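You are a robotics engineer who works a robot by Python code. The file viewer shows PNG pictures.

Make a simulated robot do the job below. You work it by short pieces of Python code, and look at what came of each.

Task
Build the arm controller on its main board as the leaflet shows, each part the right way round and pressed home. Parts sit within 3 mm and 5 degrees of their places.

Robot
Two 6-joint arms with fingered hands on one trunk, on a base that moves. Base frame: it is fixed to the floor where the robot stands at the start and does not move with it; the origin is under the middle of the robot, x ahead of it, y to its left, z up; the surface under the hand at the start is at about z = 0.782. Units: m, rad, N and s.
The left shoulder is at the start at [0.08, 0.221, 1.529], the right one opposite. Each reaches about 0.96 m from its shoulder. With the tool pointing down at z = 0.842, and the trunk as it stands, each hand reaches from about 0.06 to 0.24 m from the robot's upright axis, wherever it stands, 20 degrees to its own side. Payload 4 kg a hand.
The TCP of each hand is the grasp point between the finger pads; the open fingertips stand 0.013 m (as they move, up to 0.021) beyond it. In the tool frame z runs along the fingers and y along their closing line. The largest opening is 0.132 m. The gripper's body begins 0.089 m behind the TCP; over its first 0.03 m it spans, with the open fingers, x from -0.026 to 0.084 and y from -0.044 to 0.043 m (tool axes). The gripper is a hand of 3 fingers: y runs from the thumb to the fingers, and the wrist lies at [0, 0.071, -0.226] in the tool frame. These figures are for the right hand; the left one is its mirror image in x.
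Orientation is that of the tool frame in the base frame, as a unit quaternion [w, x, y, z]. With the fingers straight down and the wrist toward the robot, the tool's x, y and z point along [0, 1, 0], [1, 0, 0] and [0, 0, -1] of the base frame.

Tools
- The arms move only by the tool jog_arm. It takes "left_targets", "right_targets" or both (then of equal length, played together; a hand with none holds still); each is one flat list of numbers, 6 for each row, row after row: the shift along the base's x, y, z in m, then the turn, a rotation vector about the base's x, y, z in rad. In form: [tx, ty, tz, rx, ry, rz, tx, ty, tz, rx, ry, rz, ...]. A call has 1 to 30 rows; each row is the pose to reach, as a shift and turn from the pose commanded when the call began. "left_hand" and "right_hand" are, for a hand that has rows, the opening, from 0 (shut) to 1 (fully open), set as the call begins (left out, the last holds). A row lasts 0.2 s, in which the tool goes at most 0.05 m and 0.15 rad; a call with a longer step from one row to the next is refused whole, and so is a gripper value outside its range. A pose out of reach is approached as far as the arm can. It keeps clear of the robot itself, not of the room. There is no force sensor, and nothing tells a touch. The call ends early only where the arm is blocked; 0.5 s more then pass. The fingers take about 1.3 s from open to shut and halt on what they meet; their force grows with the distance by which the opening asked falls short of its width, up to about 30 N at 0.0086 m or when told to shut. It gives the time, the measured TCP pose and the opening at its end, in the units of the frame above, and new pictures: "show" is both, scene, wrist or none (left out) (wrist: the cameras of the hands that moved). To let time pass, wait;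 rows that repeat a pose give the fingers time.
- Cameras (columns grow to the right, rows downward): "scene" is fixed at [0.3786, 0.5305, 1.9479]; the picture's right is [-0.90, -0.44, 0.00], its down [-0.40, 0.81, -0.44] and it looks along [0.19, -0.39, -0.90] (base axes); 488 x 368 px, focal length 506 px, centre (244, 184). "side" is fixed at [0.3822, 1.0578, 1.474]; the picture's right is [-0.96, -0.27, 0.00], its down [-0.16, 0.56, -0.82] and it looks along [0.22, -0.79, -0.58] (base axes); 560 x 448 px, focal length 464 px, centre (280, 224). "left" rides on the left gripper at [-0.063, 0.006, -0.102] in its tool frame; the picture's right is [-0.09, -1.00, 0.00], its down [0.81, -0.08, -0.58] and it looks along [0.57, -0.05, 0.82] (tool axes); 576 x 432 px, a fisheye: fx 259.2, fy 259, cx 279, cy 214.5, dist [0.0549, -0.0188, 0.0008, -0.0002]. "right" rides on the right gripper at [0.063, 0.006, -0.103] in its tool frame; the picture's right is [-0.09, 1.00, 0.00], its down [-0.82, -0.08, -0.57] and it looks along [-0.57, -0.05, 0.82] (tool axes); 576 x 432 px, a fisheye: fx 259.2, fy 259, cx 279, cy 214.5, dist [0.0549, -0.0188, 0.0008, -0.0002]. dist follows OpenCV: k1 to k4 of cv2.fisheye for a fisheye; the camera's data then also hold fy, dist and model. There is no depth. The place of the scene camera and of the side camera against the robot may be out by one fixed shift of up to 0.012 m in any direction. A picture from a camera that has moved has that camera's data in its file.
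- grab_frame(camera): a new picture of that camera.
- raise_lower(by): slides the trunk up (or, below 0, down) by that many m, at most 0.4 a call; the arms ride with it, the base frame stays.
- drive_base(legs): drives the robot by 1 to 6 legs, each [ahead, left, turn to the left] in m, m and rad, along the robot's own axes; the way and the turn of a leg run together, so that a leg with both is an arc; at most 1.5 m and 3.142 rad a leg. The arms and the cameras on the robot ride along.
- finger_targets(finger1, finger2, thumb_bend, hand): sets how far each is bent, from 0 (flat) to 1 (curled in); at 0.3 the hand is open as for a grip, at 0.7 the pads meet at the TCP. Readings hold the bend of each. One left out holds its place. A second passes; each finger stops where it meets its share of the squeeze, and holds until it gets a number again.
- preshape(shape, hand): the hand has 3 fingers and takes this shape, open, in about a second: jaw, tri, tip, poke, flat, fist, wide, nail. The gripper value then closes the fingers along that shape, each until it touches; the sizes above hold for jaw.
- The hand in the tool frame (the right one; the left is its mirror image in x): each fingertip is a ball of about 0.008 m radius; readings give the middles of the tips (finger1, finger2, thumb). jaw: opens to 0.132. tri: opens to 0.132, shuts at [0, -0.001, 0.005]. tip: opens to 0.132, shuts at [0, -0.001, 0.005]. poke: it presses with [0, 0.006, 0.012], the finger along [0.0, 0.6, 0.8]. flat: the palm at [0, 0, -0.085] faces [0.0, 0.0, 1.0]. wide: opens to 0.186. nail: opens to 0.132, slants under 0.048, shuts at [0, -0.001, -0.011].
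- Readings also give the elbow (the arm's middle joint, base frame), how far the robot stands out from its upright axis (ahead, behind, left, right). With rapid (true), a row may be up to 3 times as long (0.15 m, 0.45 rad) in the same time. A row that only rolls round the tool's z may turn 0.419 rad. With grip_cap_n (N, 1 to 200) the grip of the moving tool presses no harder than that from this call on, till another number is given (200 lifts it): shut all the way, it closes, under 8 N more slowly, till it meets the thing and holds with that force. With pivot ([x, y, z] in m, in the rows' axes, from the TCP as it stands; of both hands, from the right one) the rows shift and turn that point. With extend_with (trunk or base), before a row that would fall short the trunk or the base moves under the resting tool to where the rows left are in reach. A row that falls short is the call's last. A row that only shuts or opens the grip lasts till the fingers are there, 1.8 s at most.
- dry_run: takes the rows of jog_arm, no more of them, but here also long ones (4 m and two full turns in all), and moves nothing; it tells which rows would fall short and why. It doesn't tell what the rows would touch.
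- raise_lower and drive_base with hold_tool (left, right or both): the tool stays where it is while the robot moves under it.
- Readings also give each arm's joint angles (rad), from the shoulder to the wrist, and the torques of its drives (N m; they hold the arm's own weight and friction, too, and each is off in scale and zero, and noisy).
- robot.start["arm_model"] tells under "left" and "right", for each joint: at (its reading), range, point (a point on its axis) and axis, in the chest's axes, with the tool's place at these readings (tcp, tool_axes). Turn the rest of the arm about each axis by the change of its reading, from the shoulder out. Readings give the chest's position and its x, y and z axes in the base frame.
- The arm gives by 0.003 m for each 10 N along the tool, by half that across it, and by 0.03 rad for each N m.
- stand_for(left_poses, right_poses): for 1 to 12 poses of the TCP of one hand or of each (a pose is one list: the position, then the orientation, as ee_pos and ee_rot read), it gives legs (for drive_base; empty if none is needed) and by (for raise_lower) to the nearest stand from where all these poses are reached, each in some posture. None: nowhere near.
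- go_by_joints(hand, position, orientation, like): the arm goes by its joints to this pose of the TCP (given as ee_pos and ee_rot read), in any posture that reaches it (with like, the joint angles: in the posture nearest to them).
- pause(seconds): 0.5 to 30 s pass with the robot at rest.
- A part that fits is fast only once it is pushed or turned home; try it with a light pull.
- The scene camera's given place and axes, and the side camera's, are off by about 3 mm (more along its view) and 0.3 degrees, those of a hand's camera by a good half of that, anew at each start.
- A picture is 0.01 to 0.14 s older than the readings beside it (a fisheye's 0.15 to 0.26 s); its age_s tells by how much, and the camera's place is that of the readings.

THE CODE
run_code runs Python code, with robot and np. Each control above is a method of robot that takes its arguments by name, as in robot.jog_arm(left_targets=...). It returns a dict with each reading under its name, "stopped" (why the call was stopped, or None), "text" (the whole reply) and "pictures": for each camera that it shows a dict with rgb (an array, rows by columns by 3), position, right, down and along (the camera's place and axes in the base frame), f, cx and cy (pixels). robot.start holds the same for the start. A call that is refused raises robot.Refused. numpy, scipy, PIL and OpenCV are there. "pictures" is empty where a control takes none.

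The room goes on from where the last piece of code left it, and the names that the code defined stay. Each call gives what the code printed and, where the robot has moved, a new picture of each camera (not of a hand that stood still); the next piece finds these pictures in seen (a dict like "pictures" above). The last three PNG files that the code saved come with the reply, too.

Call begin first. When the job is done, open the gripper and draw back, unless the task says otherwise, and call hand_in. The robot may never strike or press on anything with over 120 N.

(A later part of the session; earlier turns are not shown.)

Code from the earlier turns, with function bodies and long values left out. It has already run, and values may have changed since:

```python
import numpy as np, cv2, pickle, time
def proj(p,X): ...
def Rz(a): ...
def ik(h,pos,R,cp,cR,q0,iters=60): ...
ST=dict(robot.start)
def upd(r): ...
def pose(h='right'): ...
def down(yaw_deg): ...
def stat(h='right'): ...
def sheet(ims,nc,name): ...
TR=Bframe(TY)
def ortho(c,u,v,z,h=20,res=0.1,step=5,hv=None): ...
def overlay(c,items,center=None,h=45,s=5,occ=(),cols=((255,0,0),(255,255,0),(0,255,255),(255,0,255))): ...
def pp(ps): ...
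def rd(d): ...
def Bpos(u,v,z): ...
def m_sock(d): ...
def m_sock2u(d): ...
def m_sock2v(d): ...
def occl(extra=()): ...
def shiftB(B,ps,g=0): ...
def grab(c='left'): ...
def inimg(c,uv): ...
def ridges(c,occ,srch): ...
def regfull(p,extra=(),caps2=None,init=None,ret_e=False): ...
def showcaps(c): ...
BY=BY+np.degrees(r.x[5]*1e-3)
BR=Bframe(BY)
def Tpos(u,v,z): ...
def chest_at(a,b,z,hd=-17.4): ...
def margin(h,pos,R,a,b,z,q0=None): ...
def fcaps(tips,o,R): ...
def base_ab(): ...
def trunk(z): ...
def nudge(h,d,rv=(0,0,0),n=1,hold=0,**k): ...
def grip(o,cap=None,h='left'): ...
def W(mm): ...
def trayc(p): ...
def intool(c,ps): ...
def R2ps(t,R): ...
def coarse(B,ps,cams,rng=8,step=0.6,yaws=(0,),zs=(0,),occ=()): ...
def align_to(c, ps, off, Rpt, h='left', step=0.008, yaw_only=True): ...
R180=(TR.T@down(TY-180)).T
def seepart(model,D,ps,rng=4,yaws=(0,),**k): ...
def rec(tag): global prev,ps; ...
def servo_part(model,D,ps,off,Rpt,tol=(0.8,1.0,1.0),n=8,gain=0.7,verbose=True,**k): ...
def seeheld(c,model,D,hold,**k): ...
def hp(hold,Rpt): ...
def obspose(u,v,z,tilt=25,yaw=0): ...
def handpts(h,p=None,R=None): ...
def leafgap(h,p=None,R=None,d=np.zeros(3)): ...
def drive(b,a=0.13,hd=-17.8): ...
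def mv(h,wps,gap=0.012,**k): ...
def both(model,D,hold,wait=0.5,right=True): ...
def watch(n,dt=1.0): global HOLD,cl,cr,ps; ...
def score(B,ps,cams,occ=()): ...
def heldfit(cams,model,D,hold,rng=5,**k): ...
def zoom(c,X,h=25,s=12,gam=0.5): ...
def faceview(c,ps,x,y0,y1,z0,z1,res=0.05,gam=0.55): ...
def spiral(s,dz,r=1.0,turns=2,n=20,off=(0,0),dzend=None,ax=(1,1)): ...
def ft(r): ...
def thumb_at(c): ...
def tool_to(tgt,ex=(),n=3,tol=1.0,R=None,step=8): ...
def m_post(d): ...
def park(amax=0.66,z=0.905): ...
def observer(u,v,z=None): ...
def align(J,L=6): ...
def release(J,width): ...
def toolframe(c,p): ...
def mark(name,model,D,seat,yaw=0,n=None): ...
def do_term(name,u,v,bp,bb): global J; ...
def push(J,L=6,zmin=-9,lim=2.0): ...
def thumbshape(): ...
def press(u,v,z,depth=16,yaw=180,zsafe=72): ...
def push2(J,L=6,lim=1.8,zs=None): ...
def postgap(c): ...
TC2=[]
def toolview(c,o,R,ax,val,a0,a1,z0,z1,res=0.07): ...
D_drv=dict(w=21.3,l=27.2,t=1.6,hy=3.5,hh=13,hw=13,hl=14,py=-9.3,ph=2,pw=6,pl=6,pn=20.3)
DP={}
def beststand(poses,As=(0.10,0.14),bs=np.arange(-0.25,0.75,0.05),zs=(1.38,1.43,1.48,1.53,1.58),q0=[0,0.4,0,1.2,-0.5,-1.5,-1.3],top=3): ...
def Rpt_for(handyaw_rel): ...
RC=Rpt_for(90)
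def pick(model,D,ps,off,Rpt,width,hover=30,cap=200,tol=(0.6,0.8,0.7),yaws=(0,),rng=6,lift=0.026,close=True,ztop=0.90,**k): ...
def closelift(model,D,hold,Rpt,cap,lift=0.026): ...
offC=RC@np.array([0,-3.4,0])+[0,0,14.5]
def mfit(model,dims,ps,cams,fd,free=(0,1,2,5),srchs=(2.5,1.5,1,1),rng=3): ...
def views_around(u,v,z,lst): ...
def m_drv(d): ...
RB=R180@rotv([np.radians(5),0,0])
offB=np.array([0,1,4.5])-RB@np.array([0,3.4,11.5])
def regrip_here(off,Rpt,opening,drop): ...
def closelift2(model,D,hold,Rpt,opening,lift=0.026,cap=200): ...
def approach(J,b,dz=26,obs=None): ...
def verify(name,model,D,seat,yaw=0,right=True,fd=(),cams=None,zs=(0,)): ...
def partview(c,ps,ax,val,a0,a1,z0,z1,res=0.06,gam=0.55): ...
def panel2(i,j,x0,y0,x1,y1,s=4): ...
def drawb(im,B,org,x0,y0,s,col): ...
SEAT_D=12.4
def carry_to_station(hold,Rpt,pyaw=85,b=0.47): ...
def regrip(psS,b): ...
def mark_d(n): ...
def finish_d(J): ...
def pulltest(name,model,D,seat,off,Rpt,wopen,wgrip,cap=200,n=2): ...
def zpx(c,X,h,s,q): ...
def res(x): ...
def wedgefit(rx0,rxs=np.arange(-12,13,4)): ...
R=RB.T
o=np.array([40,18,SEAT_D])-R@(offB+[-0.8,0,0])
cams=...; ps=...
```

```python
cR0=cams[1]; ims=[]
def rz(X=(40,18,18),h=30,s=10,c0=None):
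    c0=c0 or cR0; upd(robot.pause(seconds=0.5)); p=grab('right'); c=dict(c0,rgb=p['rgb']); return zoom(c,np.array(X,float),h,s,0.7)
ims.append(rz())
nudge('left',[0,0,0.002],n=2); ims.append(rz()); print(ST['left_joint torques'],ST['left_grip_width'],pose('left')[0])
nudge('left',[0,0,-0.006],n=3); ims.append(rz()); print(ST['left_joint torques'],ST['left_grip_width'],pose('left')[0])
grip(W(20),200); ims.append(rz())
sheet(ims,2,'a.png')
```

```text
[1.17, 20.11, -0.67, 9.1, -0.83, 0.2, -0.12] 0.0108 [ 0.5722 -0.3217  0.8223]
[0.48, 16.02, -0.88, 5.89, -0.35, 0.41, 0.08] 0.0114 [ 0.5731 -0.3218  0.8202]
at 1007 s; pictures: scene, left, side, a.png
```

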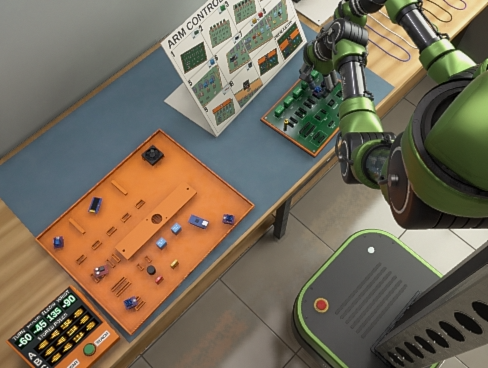

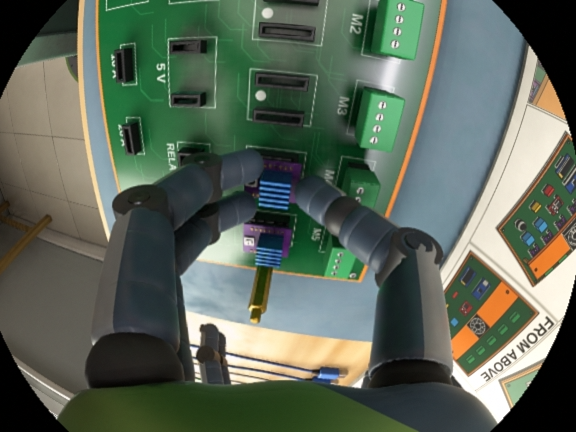

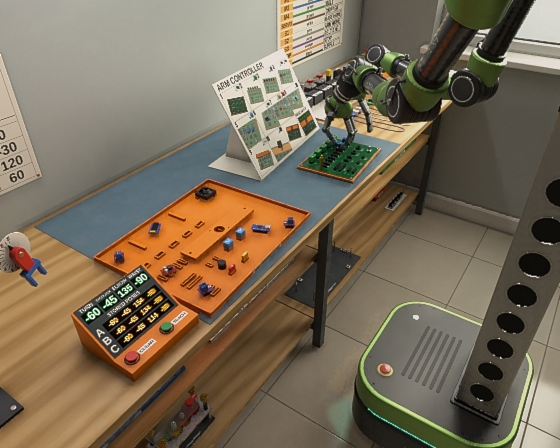

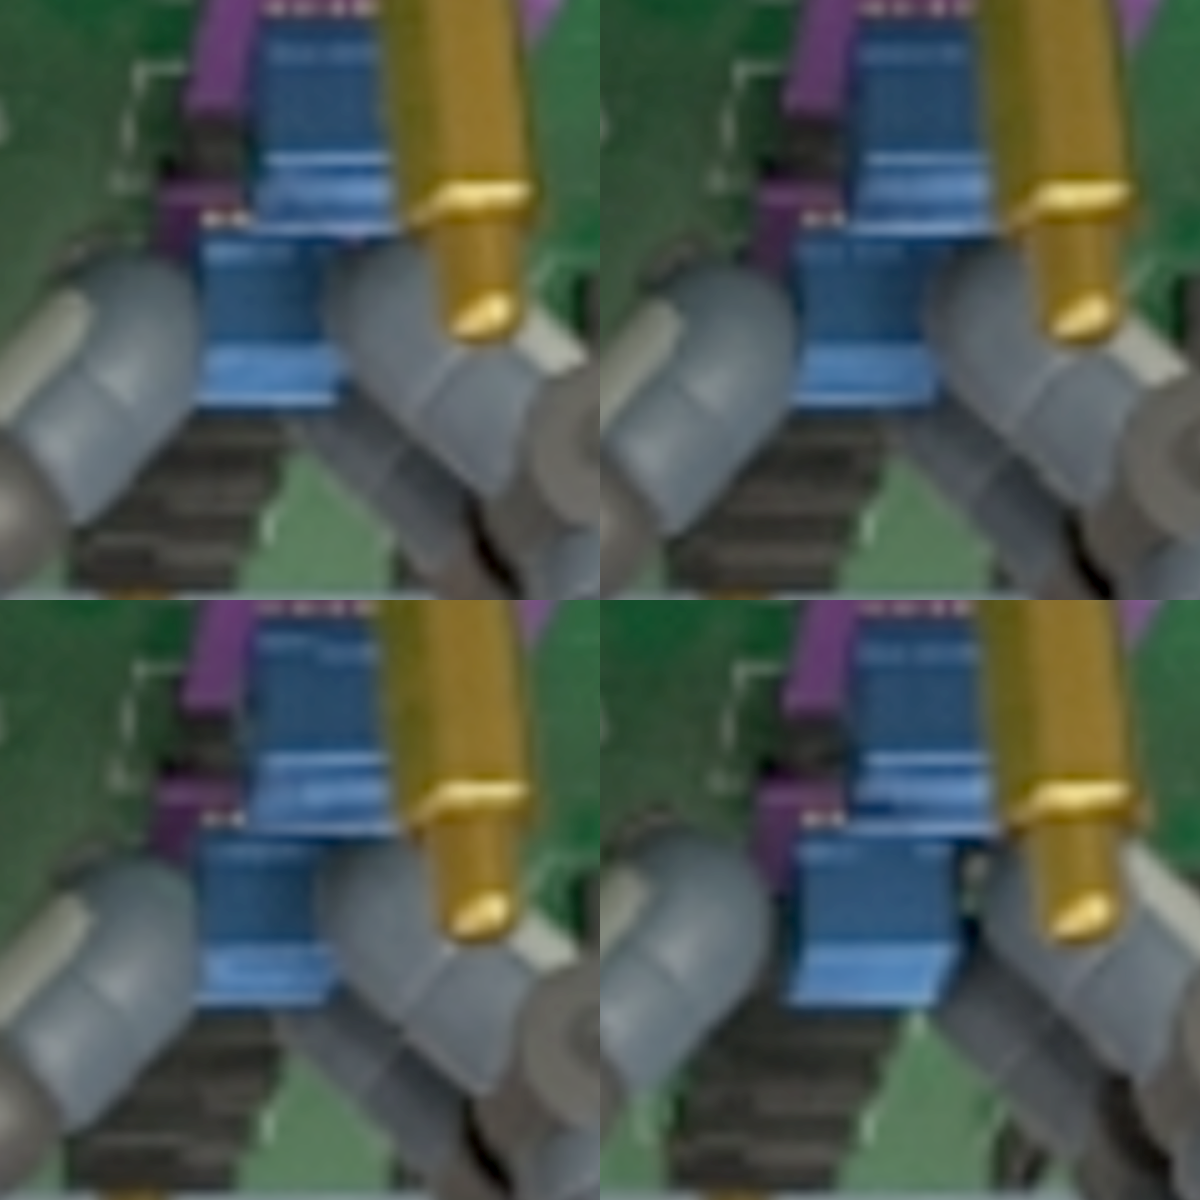

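```python
nudge('left',[0,0,0.024],n=6)
def pull2(o,R,wopen,wgrip,X,cap=6,pull=5,h=30):
    global cR0
    p,R0=pose('left')
    mv('left',[(p*[1,1,0]+[0,0,max(p[2],Bpos(0,0,o[2]+40)[2])],R0),(Bpos(o[0],o[1],o[2]+40),BR@R)],hand=W(wopen)); 
    mv('left',[(Bpos(*(o+[0,0,18])),BR@R)],step=0.02)
    tool_to(o+[0,0,16],n=3,R=R,tol=0.6)
    tool_to(o,n=3,R=R,tol=0.6,step=4)
    cR0=regfull(grab('right')); ims=[]
    grip(W(wgrip),cap); upd(robot.pause(seconds=1.5)); ims.append(rz(X,h)); z0=pose('left')[0][2]; t0=np.array(ST['left_joint torques']); w=ST['left_grip_width']
    nudge('left',[0,0,pull/1000],n=5); ims.append(rz(X,h)); print('pull: width',w,ST['left_grip_width'],'hand rose %.1f of %.1f'%((pose('left')[0][2]-z0)*1000,pull),'dtorque',(np.array(ST['left_joint torques'])-t0)[[1,3]].round(1))
    nudge('left',[0,0,-pull/1000],n=3); grip(W(wopen),200); upd(robot.pause(seconds=0.5)); nudge('left',[0,0,0.024],n=6)
    return ims
R=RB.T; o=np.array([80,18,SEAT_D+0.5])-R@(offB+[-0.8,0,0])
ims=pull2(o,R,23,9,(80,18,18))
ps,cams=verify('d4',m_drv,D_drv,SEAT_D); ps,cams=verify('d3',m_drv,D_drv,SEAT_D,cams=cams)
sheet(ims,2,'a.png')
```

```text
pull: width 0.0128 0.0101 hand rose 3.3 of 5.0 dtorque [3.1 1.8]
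VERIFY d4 off [0.22 -0.25 0.45 | 0.0 -0.9 0.5] {'n': 588, 'inl': 0.76, 'med': 0.24} sc 0.65 
VERIFY d3 off [0.12 -0.30 0.26 | 0.3 0.4 0.4] {'n': 588, 'inl': 0.72, 'med': 0.21} sc 0.65
at 1029 s; pictures: scene, left, side, a.png
```

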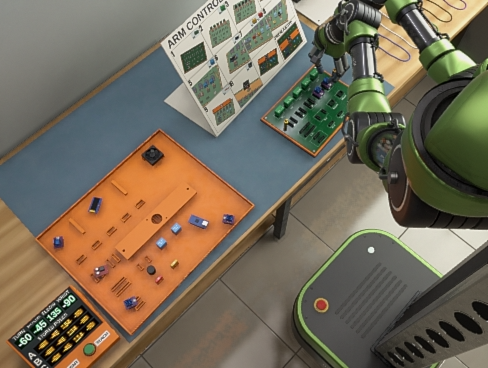

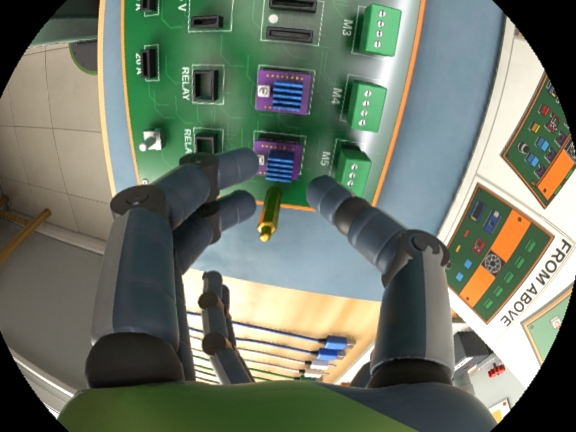

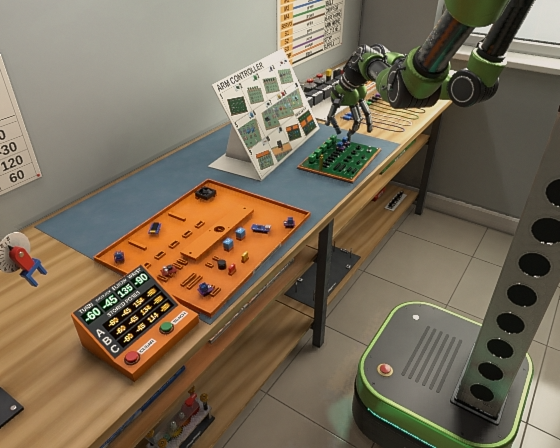

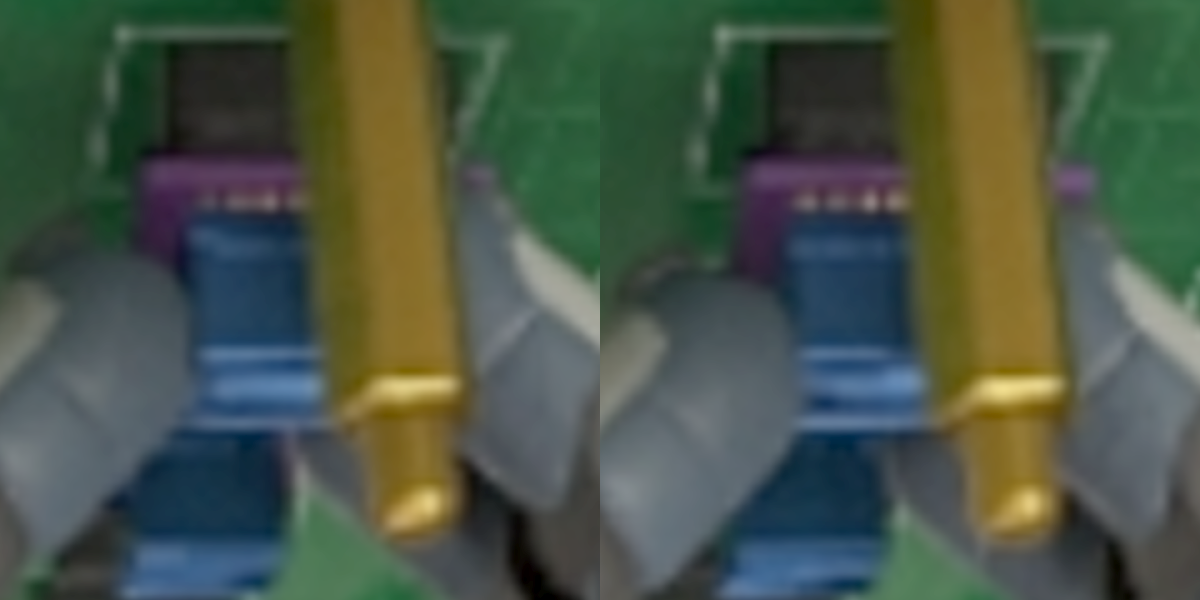

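```python
print({k:pp(np.array(v,float)) for k,v in DP.items()})
for k in 'CDE':
    ps=np.array(DP[k],float)
    for nm,Rp,off in(('RC',RC,offC),('RB',RB,offB)):
        R=TR@Rz(ps[5])@Rp.T; tcp=Tpos(*ps[:3])-R@off/1000
        print(k,nm,'hand yaw %.0f'%np.degrees(np.arctan2(R[1,1],R[0,1])),beststand([(tcp,R),(tcp*[1,1,0]+[0,0,.9],R)],As=(0.13,)))
ims=[]
for k in 'CDE':
    X=np.array(DP[k][:3],float); cs=sorted(TC2,key=lambda c:np.linalg.norm(c['position']-X) if inimg(c,proj(c,X[None]))[0] else 1e9)
    ims+=[ortho(c,X[0],X[1],9,h=35,res=0.14) for c in cs[:2]]
sheet([ims[i] for i in(0,2,4,1,3,5)],3,'a.png')
```

```text
{'A': '[152.29 36.32 10.28 | 0.0 0.0 181.7]', 'B': '[145.53 -85.61 7.73 | 0.0 0.0 179.4]', 'C': '[140.06 -143.14 8.19 | 0.0 0.0 212.5]', 'D': '[-162.05 -116.45 9.50 | 2.9 0.5 68.6]', 'E': '[-178.18 120.77 10.12 | 0.0 0.0 142.2]'}
C RC hand yaw -73 [(0.52, 0.13, -0.2, 1.58, [0.53, 0.21, 0.0, 1.18, -0.7, -1.49, -1.4]), (0.48, 0.13, -0.25, 1.53, [0.62, 0.26, 0.0, 1.27, -0.7, -1.53, -1.56]), (0.44, 0.13, -0.15, 1.58, [0.43, 0.14, 0.0, 1.28, -0.68, -1.57, -1.34])]
C RB hand yaw 17 [(0.37, 0.13, 0.45, 1.53, [-0.72, 0.38, 0.0, 1.11, 0.6, -1.64, 1.32]), (0.34, 0.13, 0.35, 1.58, [-0.55, 0.22, 0.0, 1.18, 0.56, -1.66, 1.14]), (0.32, 0.13, 0.5, 1.48, [-0.79, 0.47, 0.0, 1.12, 0.61, -1.68, 1.44])]
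D RC hand yaw 143 [(0.47, 0.13, 0.7, 1.58, [-0.77, 0.11, 0.0, 1.32, -0.38, -0.81, -2.53]), (0.4, 0.13, 0.7, 1.53, [-0.77, 0.08, 0.0, 1.5, -0.33, -0.96, -2.6]), (0.35, 0.13, 0.7, 1.48, [-0.77, 0.08, 0.0, 1.65, -0.3, -1.1, -2.66])]
D RB hand yaw -127 [(0.86, 0.13, 0.25, 1.58, [0.27, -0.04, 0.0, 1.5, -0.54, -1.15, -2.03]), (0.85, 0.13, 0.2, 1.58, [0.4, 0.0, 0.0, 1.45, -0.5, -1.08, -2.15]), (0.78, 0.13, 0.3, 1.58, [0.13, -0.07, 0.0, 1.53, -0.58, -1.22, -1.9])]
E RC hand yaw -143 [(0.76, 0.13, 0.3, 1.43, [0.11, 0.5, 0.0, 1.19, -0.53, -1.24, -2.24]), (0.72, 0.13, 0.35, 1.43, [0.02, 0.49, 0.0, 1.21, -0.57, -1.29, -2.16]), (0.69, 0.13, 0.25, 1.43, [0.19, 0.52, 0.0, 1.15, -0.5, -1.18, -2.31])]
E RB hand yaw -53 []
at 1029 s; pictures: a.png
```

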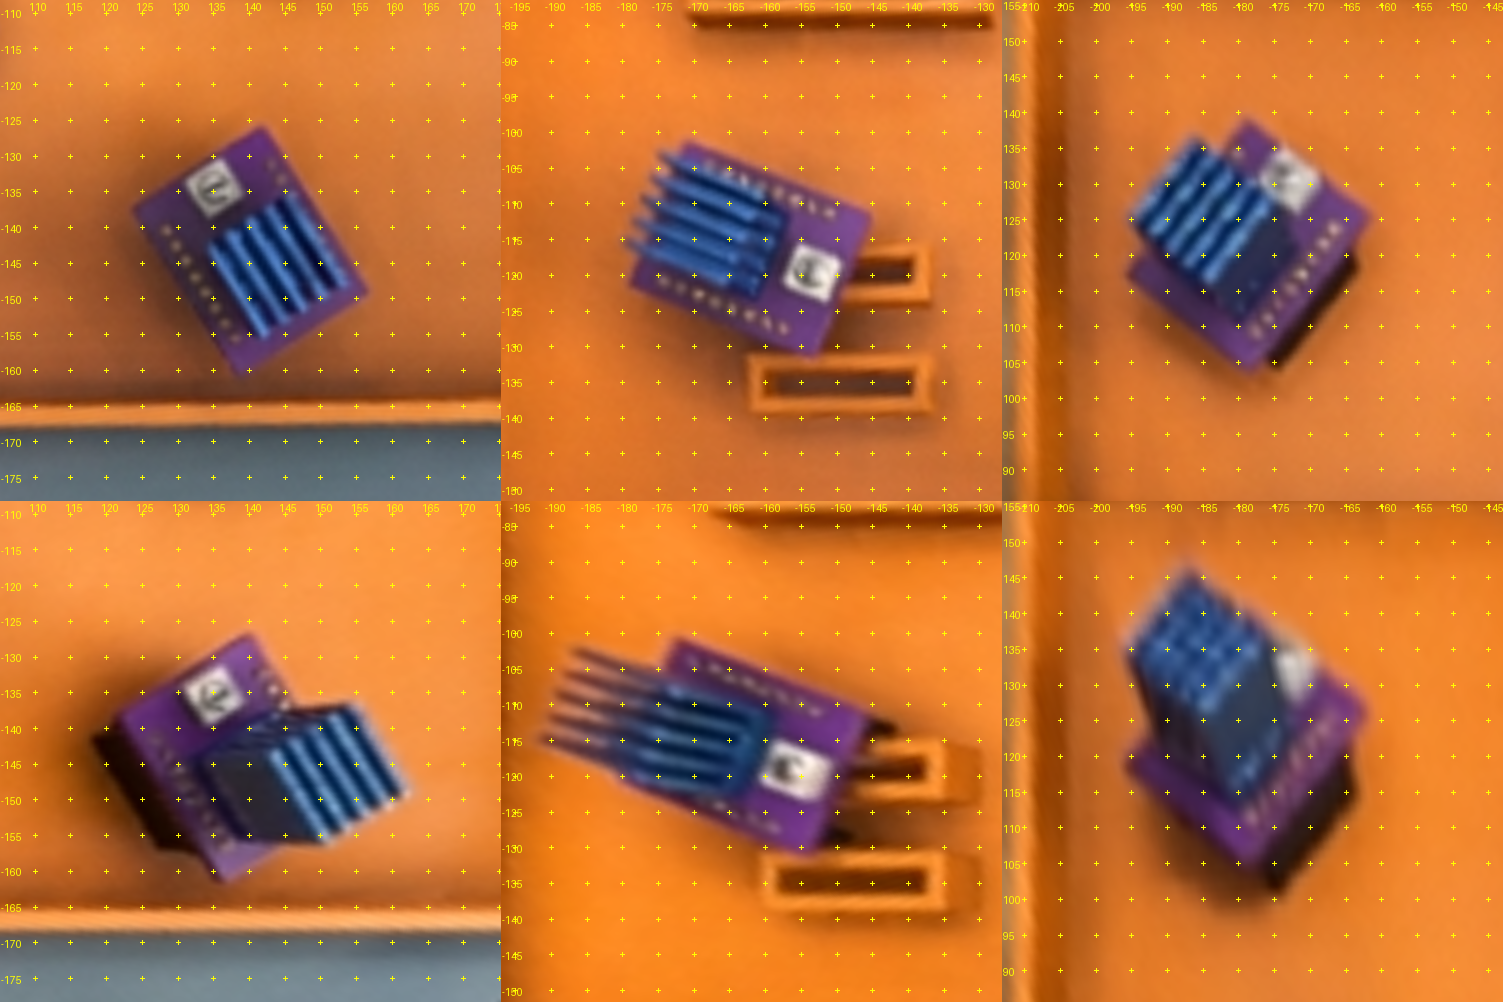

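```python
ps=np.array(DP['C'],float); ps[2]=9.5
R=TR@Rz(ps[5])@RC.T; tcp=Tpos(*ps[:3])-R@offC/1000
for b in(-0.05,0.03,0.1):
    for z in(1.43,1.48,1.53,1.58):
        print(b,z,margin('left',tcp,R,0.13,b,z,[0,0.4,0,1.2,-0.5,-1.5,-1.3]),margin('left',tcp*[1,1,0]+[0,0,.9],R,0.13,b,z,[0,0.4,0,1.2,-0.5,-1.5,-1.3])[1:])
```

```text
Traceback (most recent call last):
  File "code109", line 6, in <module>
    print(b,z,margin('left',tcp,R,0.13,b,z,[0,0.4,0,1.2,-0.5,-1.5,-1.3]),margin('left',tcp*[1,1,0]+[0,0,.9],R,0.13,b,z,[0,0.4,0,1.2,-0.5,-1.5,-1.3])[1:])
                                                                         ~~~~~~~~~~~~~~~~~~~~~~~~~~~~~~~~~~~~~~~~~~~~~~~~~~~~~~~~~~~~~~~~~~~~~~~~~~~^^^^
TypeError: 'int' object is not subscriptable
at 1029 s; pictures: none, as the robot has not moved
```

```python
def marg(pos,R,b,z,a=0.13,q0=(0,0.4,0,1.2,-0.5,-1.5,-1.3),h='left'):
    cp,cR=chest_at(a,b,z); q,e,m=ik(h,pos,R,cp,cR,np.array(q0,float),150); return (round(m,2) if e<1e-3 else -1),q.round(2)
for b in(-0.05,0.03,0.1):
    for z in(1.43,1.48,1.53,1.58):
        print(b,z,*marg(tcp,R,b,z),marg(tcp*[1,1,0]+[0,0,.9],R,b,z)[0])
```

```text
-0.05 1.43 0.14 [ 0.19  0.03  0.    1.58 -0.66 -1.87 -1.27] -1
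-0.05 1.48 0.26 [ 0.19  0.05  0.    1.41 -0.64 -1.75 -1.18] 0.05
-0.05 1.53 0.39 [ 0.19  0.09  0.    1.21 -0.63 -1.62 -1.09] 0.16
-0.05 1.58 0.54 [ 0.19  0.17  0.    0.94 -0.63 -1.47 -0.98] 0.28
0.03 1.43 0.02 [-0.02  0.01  0.    1.6  -0.61 -1.99 -1.1 ] -1
0.03 1.48 0.14 [-0.02  0.03  0.    1.44 -0.58 -1.87 -1.01] -1
0.03 1.53 0.27 [-0.02  0.07  0.    1.23 -0.56 -1.73 -0.92] 0.04
0.03 1.58 0.43 [-0.02  0.15  0.    0.98 -0.55 -1.58 -0.83] 0.16
0.1 1.43 -1 [-0.2   0.03  0.    1.58 -0.54 -2.01 -0.93] -1
0.1 1.48 0.05 [-0.2   0.05  0.    1.41 -0.5  -1.96 -0.85] -1
0.1 1.53 0.19 [-0.2   0.09  0.    1.21 -0.48 -1.82 -0.77] -1
0.1 1.58 0.36 [-0.2   0.17  0.    0.94 -0.46 -1.65 -0.68] 0.07
at 1029 s; pictures: none, as the robot has not moved
```

```python
park(); stat('left'); stat('right')
mv('left',[(Tpos(200,-100,125),down(-125))])
trunk(1.565); drive(0.0)
hold,im,ps=pick(m_drv,D_drv,ps,offC,RC,23,close=False,sig=(3,3,1.5,.1,.1,.1))
sheet([im],1,'a.png')
```

```text
left [ 0.5641 -0.3619  0.9063] yaw 166.6 z [-0.0885  0.0218 -0.9958] w 0.0231 q [-0.833  0.569  0.     1.176 -0.478 -1.367 -2.225] chest [0.1322, -0.0109, 1.4108] t 1032.2
right [ 0.5448 -0.4603  0.9062] yaw 176.1 z [ 0.0171  0.2118 -0.9772] w 0.1312 q [ 0.353  0.127  0.     1.801  0.527 -1.414  2.677] chest [0.1322, -0.0109, 1.4108] t 1032.2
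base [  0.127   0.    -17.704] None
found [140.88 -144.12 9.36 | 0.0 0.0 211.7] {'n': 323, 'inl': 0.84, 'med': 0.23}
before grip [-0.27 -3.01 -14.69 | 0.1 0.2 -0.1] [140.74 -142.57 8.26 | 0.0 0.0 211.8]
at 1048 s; pictures: scene, right, left, side, a.png
```

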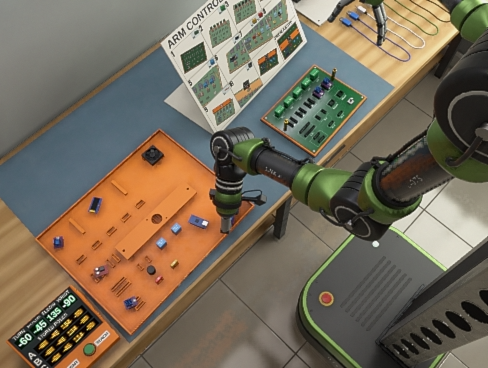

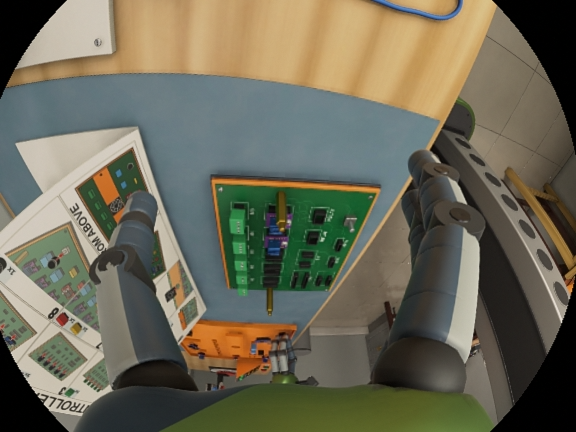

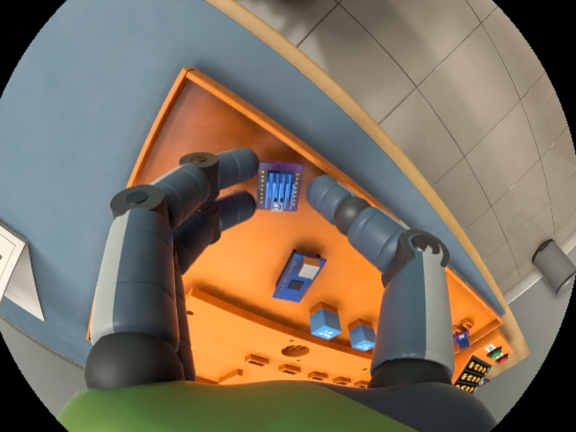

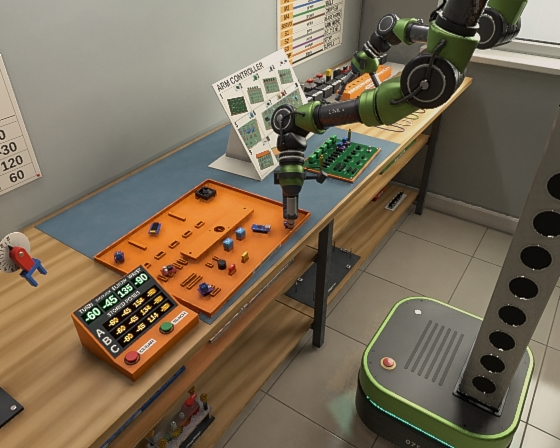

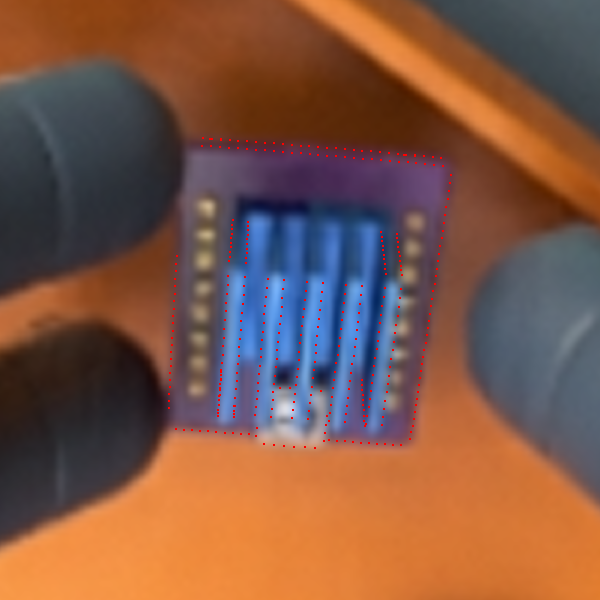

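```python
out=closelift2(m_drv,D_drv,hold,RC,6.5); hold=out[0]; sheet([out[1]],1,'a.png')
```

```text
0.0124 [[-0.012, 0.0131, 0.0054], [0.012, 0.0117, 0.0051], [-0.0004, -0.0113, 0.0022]]
held [138.73 -142.57 33.73 | -3.2 -4.0 -147.7] [0.79 -3.98 -15.24 | -3.2 -3.7 0.4] {'n': 149, 'inl': 0.64, 'med': 0.26, 'sc': 0.62} 0.0124 [[-0.012, 0.0131, 0.0054], [0.012, 0.0117, 0.0051], [-0.0004, -0.0113, 0.0022]]
at 1052 s; pictures: scene, left, side, a.png
```

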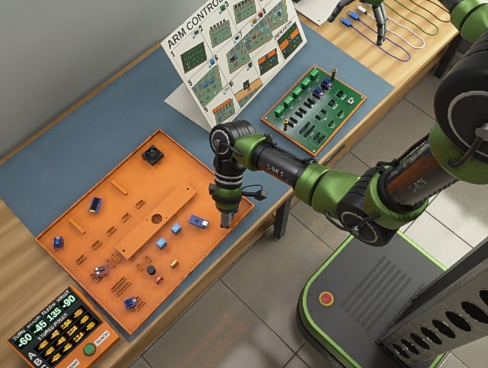

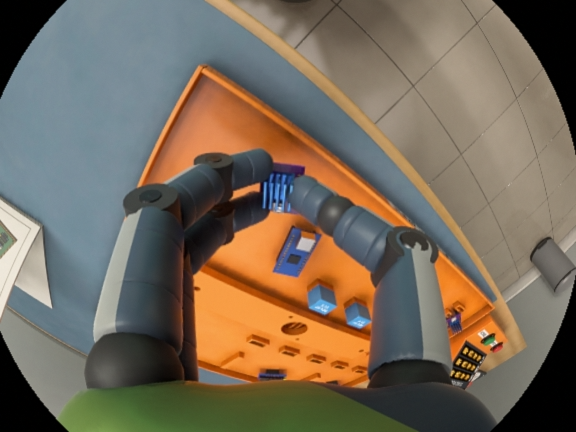

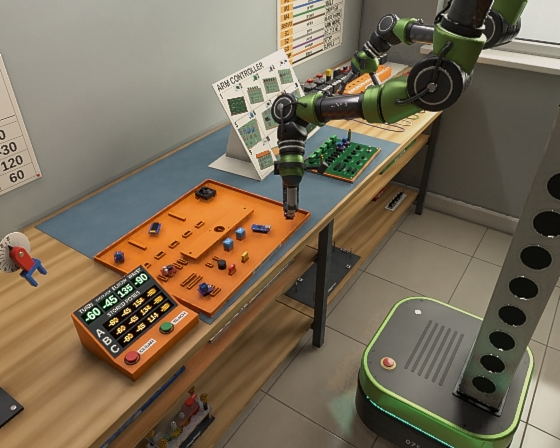

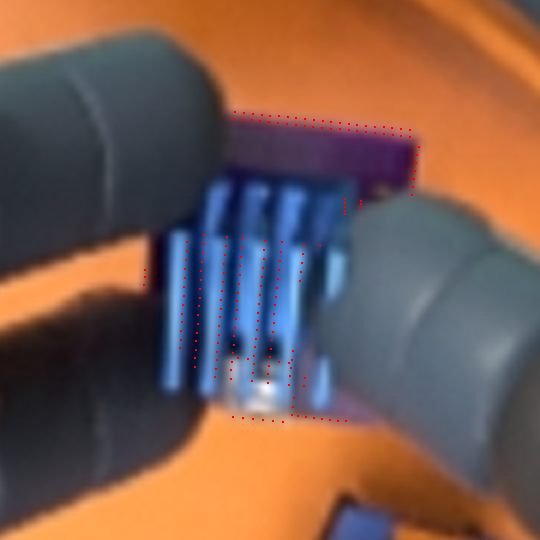

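```python
p,R=pose('left')
mv('left',[(p*[1,1,0]+[0,0,0.87],R),(Tpos(140,-100,115),down(-125))],step=0.02,astep=0.08)
trunk(1.49)
psS=carry_to_station(hold,RC); print(type(psS))
```

```text
base [  0.136   0.471 -18.22 ] None
[35.20 -124.41 22.06 | -3.8 1.6 84.9] {'n': 133, 'inl': 0.47, 'med': 0.31, 'sc': 0.43} 0.008
set down [38.77 -122.22 8.68 | 0.0 0.0 98.6] {'n': 374, 'inl': 0.88, 'med': 0.18}
<class 'numpy.ndarray'>
at 1073 s; pictures: scene, right, left, side
```

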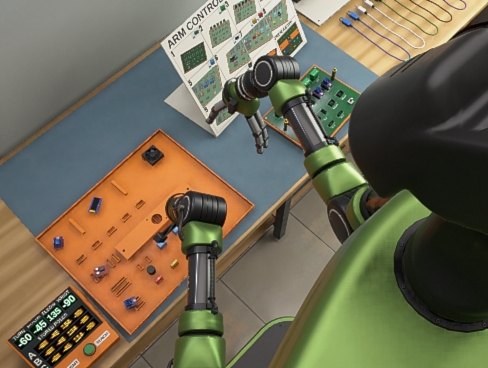

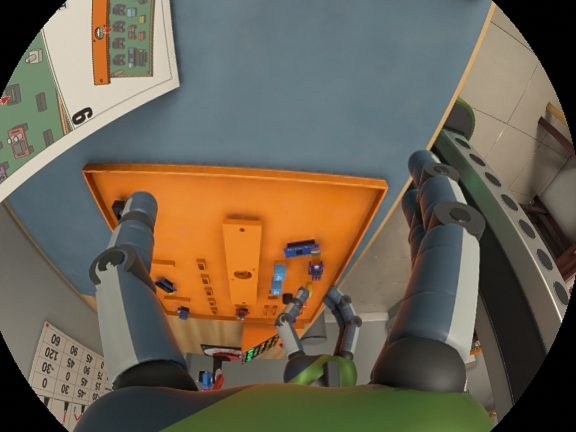

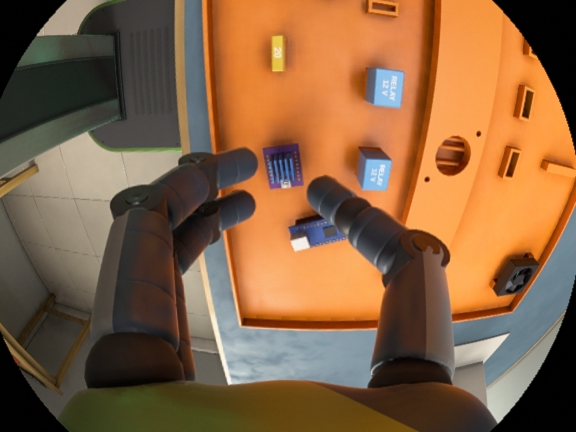

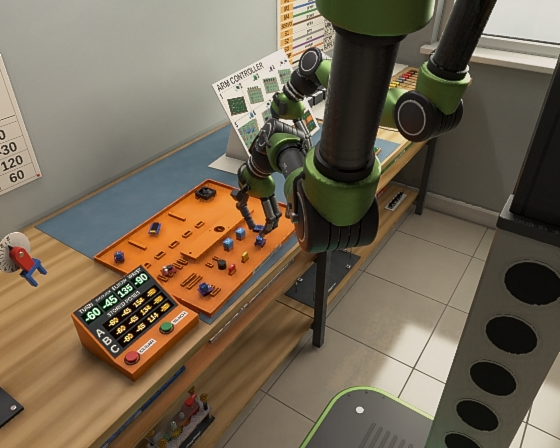

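```python
ps_=psS.copy(); R=TR@Rz(ps_[5])@RB.T; tcp=Tpos(*ps_[:3])-R@offB/1000
print(marg(tcp,R,0.03,1.49),marg(tcp*[1,1,0]+[0,0,.9],R,0.03,1.49), marg(Bpos(0,22,20),BR@RB.T,0.03,1.49))
out=regrip(psS,0.03); hold=out[0]; imA=out[1]
J=Job('d2',m_drv,D_drv,hold,RB,10.4,SEAT_D); approach(J,0.03,dz=24,obs=(0,62)); stat('left'); J.show()
```

```text
(0.59, array([ 0.28,  0.04,  0.  ,  1.41, -0.61, -1.42, -1.59])) (0.37, array([ 0.28,  0.02,  0.  ,  1.7 , -0.61, -1.64, -1.74])) (0.83, array([-0.74,  0.44,  0.  ,  0.86, -0.54, -0.93, -2.09]))
base [  0.126   0.031 -17.59 ] None
found [37.02 -121.89 8.21 | 0.0 0.0 99.0] {'n': 354, 'inl': 0.82, 'med': 0.2}
before grip [-1.18 -4.59 -15.99 | -0.3 0.2 -0.3] [37.20 -121.64 7.74 | 0.0 0.0 98.9]
0.0099 [[-0.0115, 0.0143, 0.0053], [0.0123, 0.007, 0.004], [-0.0003, -0.0096, 0.0019]]
held [38.70 -123.49 32.46 | 2.5 0.5 90.9] [-1.15 -4.28 -15.85 | 2.2 0.6 -8.3] {'n': 172, 'inl': 0.85, 'med': 0.15, 'sc': 0.82} 0.0107 [[-0.0116, 0.0123, 0.0048], [0.0119, 0.0084, 0.0038], [0.0, -0.0113, 0.0024]]
  d2 tip err [-1.15 -1.62] dz 25.46 ang [1.5 0.4 0.3] | cmd err [-1.15 -1.62] dz 25.5| inl 0.78 hold [-1.98 -4.65 -13.98 | 3.9 0.7 -8.0]
left [ 0.5798 -0.2825  0.8431] yaw 174.6 z [-0.1267  0.0088 -0.9919] w 0.0107 q [-0.735  0.431  0.     0.993 -0.511 -1.121 -2.033] chest [0.1341, -0.0112, 1.4909] t 1102.3
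at 1102 s; pictures: scene, right, left, side, a.png
```

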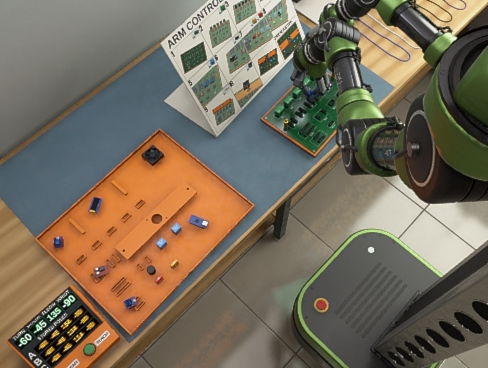

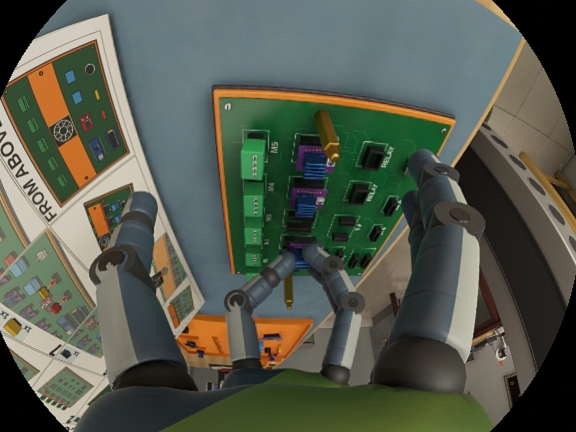

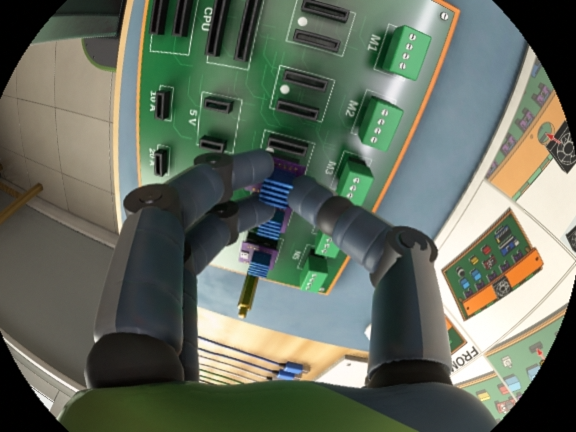

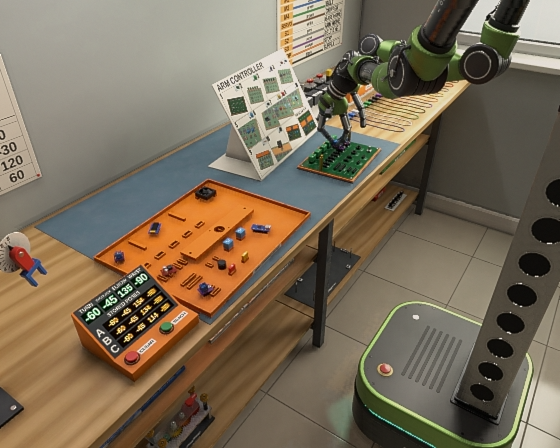

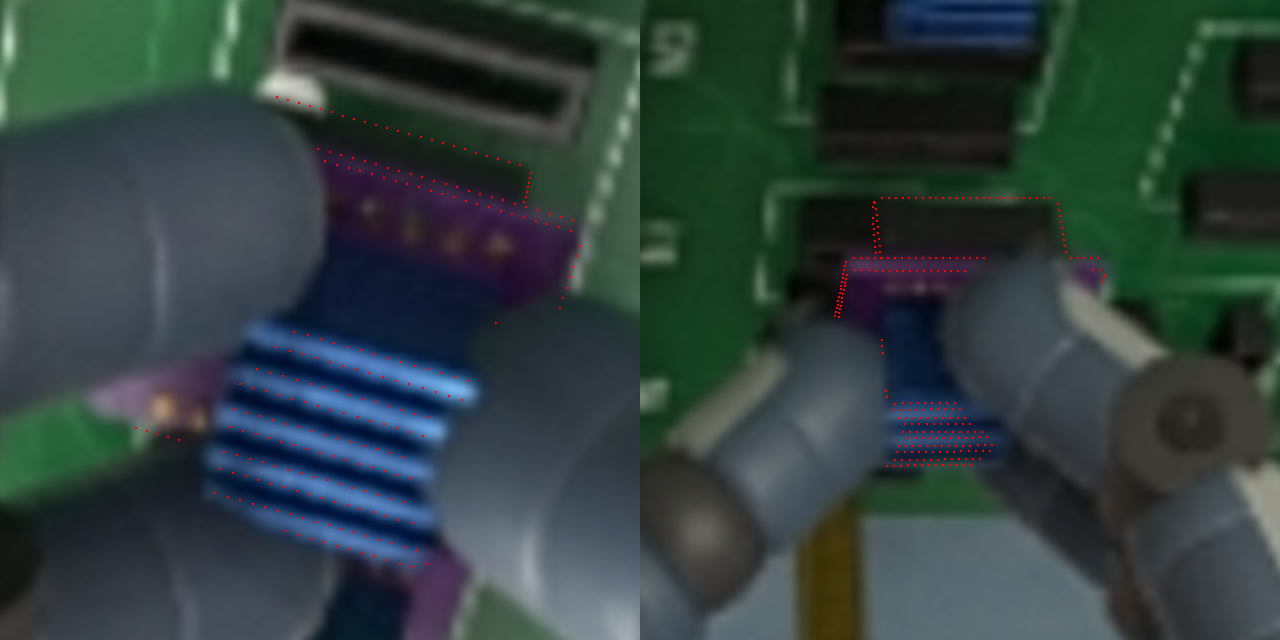

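```python
SEAT_D=12.6; J.seat=SEAT_D
align(J); print(finish_d(J))
```

```text
d2 tip err [-1.19  0.2 ] dz 13.01 ang [0.5 0.5 0.4] | cmd err [-1.19  0.2 ] dz 13.0| inl 0.77 hold [-2.07 -4.64 -14.08 | 4.1 1.4 -7.8]
  d2 tip err [0.83 0.22] dz 9.18 ang [0.5 0.  0. ] | cmd err [0.42 0.11] dz 9.3| inl 0.75 hold [-1.98 -4.64 -14.19 | 4.5 1.2 -7.7]
  d2 tip err [ 0.33 -0.28] dz 11.05 ang [ 0.1 -0.3 -0.4] | cmd err [ 0.11 -0.09] dz 10.9| inl 0.74 hold [-1.85 -4.60 -14.26 | 4.1 0.9 -8.2]
  d2 tip err [0.42 0.17] dz 3.69 ang [-0.4 -0.7 -0.8] | cmd err [0. 0.] dz 3.5| inl 0.75 hold [-1.85 -4.38 -14.00 | 3.6 0.5 -8.6]
  d2 tip err [0.57 0.48] dz 0.73 ang [ 0.4 -0.7  0.1] | cmd err [0. 0.] dz 0.5| inl 0.79 hold [-1.86 -4.47 -13.98 | 4.5 0.5 -7.7]
in True
VERIFY d2 off [-0.02 0.28 0.47 | 1.0 -0.8 -0.8] {'n': 686, 'inl': 0.72, 'med': 0.26} sc 0.64 
[-0.0162 18.2815 13.0749  0.0176 -0.0137 -0.0146]
at 1115 s; pictures: scene, left, side, a.png
```

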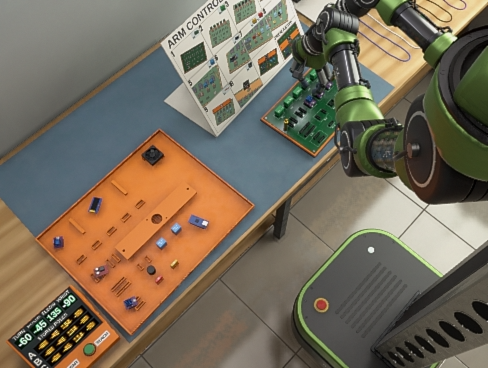

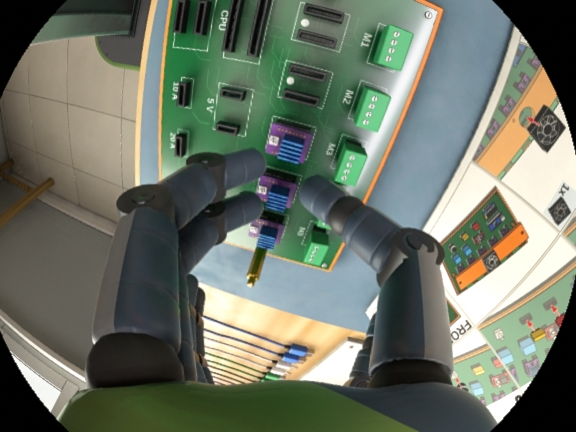

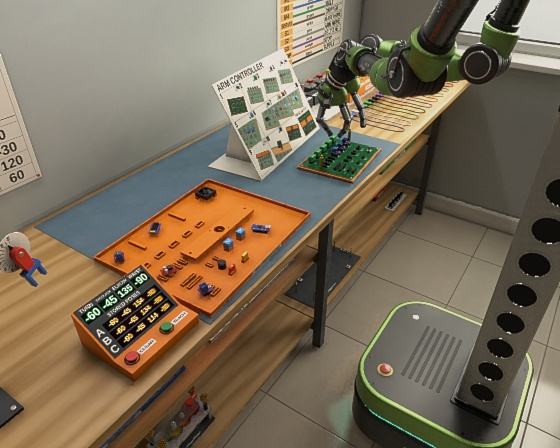

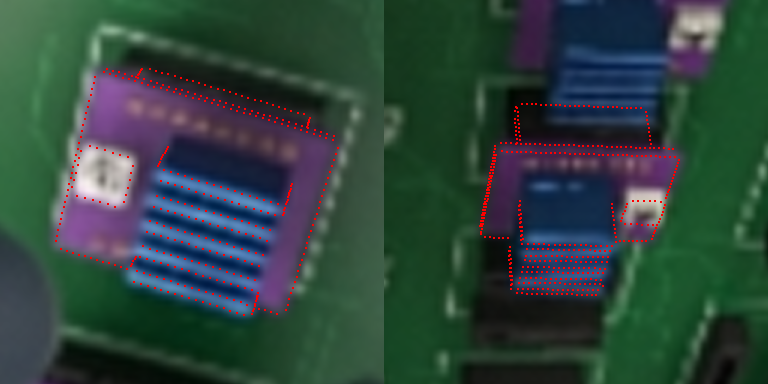

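```python
def dopress(pts,depth=15,yaw=180):
    p,R=pose('left'); z=Bpos(0,0,95)[2]
    if p[2]<z: mv('left',[(p*[1,1,0]+[0,0,z],R)])
    thumbshape()
    for u,v,z in pts: press(u,v,z,depth,yaw)
def tojaw(w=30):
    p,R=pose('left'); z=max(0.905,p[2])
    if p[2]<z: mv('left',[(p*[1,1,0]+[0,0,z],R)])
    upd(robot.preshape(shape='jaw',hand='left')); upd(robot.pause(seconds=0.5)); grip(W(w),200)
dopress([(0,21,26)])
ps,cams=verify('d2',m_drv,D_drv,SEAT_D); verify('d3',m_drv,D_drv,SEAT_D,cams=cams)
tojaw()
ps=np.array(DP['E'],float); ps[2]=9.0
R=TR@Rz(ps[5])@RC.T; tcp=Tpos(*ps[:3])-R@offC/1000
RS=TR@Rz(np.radians(85))@RC.T
for b in(0.35,0.42,0.47,0.55):
    for z in(1.40,1.44,1.49):
        print(b,z,*marg(tcp,R,b,z),marg(tcp*[1,1,0]+[0,0,.9],R,b,z)[0],marg(Tpos(35,-122,25),RS,b,z)[0],marg(Tpos(35,-122,115),RS,b,z)[0])
```

```text
press 0 21 dtorque [-9.4 -8.8] thumb [  0.  -30.4   4.6]
VERIFY d2 off [0.01 -0.03 0.23 | 0.6 -0.6 -0.7] {'n': 711, 'inl': 0.69, 'med': 0.26} sc 0.63 
VERIFY d3 off [0.83 0.05 0.47 | 1.7 0.5 0.1] {'n': 346, 'inl': 0.62, 'med': 0.22} sc 0.54 
0.35 1.4 0.88 [ 0.01  0.51  0.    1.   -0.61 -1.13 -2.05] 0.65 0.36 0.27
0.35 1.44 0.77 [ 0.01  0.55  0.    0.81 -0.66 -1.01 -1.95] 0.74 0.4 0.31
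0.35 1.49 0.3 [ 0.01  0.72  0.    0.33 -0.82 -0.78 -1.68] 0.87 0.46 0.36
0.42 1.4 0.81 [-0.12  0.52  0.    0.98 -0.65 -1.2  -1.93] 0.59 0.53 0.42
0.42 1.44 0.75 [-0.12  0.57  0.    0.78 -0.69 -1.08 -1.83] 0.68 0.58 0.47
0.42 1.49 -1 [-0.12  0.78  0.    0.21 -0.87 -0.82 -1.52] 0.81 0.66 0.53
0.47 1.4 0.77 [-0.21  0.55  0.    0.93 -0.67 -1.23 -1.84] 0.55 0.63 0.51
0.47 1.44 0.68 [-0.21  0.6   0.    0.72 -0.71 -1.11 -1.74] 0.64 0.69 0.56
0.47 1.49 -1 [-0.21  0.75  0.    0.29 -0.82 -0.9  -1.51] 0.77 0.78 0.63
0.55 1.4 0.73 [-0.34  0.64  0.    0.77 -0.7  -1.27 -1.69] 0.51 0.77 0.59
0.55 1.44 0.43 [-0.34  0.74  0.    0.47 -0.75 -1.11 -1.54] 0.6 0.84 0.68
0.55 1.49 -1 [-0.34  0.7   0.    0.43 -0.75 -1.04 -1.51] 0.73 0.94 0.77
at 1136 s; pictures: scene, left, side
```

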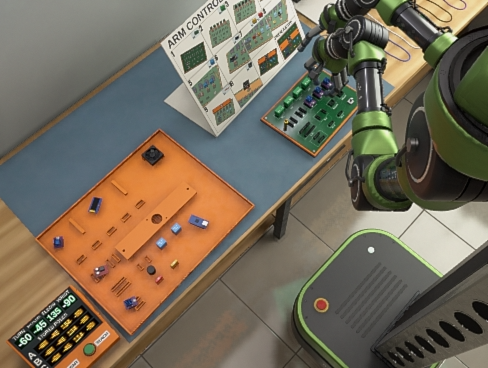

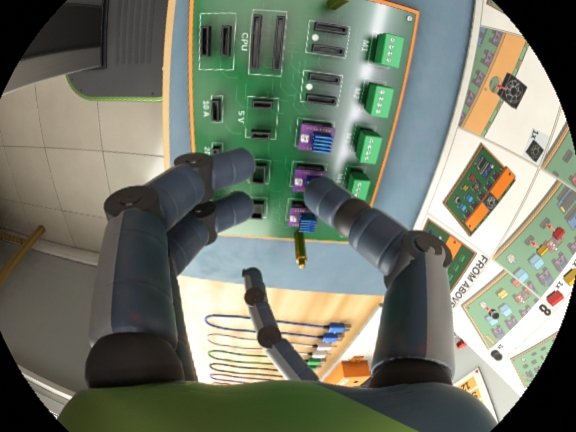

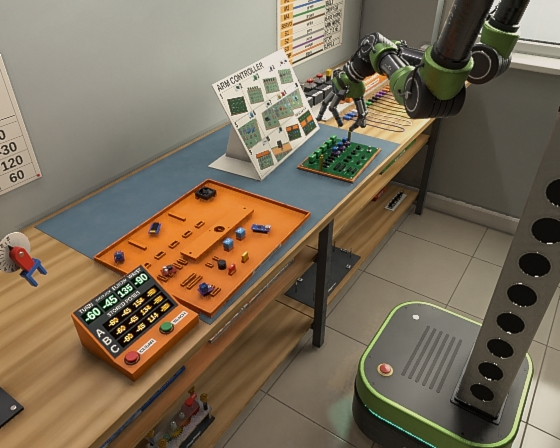

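```python
park(); drive(0.47); trunk(1.42)
hold,im,ps=pick(m_drv,D_drv,ps,offC,RC,23,close=False,sig=(3,3,1.5,.1,.1,.1))
sheet([im],1,'a.png')
```

```text
base [  0.135   0.477 -18.048] None
found [-177.88 123.38 7.74 | 0.0 0.0 142.0] {'n': 374, 'inl': 0.89, 'med': 0.21}
before grip [-0.60 -3.85 -14.86 | -0.4 0.3 -0.0] [-179.55 123.24 8.01 | 0.0 0.0 141.7]
at 1153 s; pictures: scene, right, left, side, a.png
```

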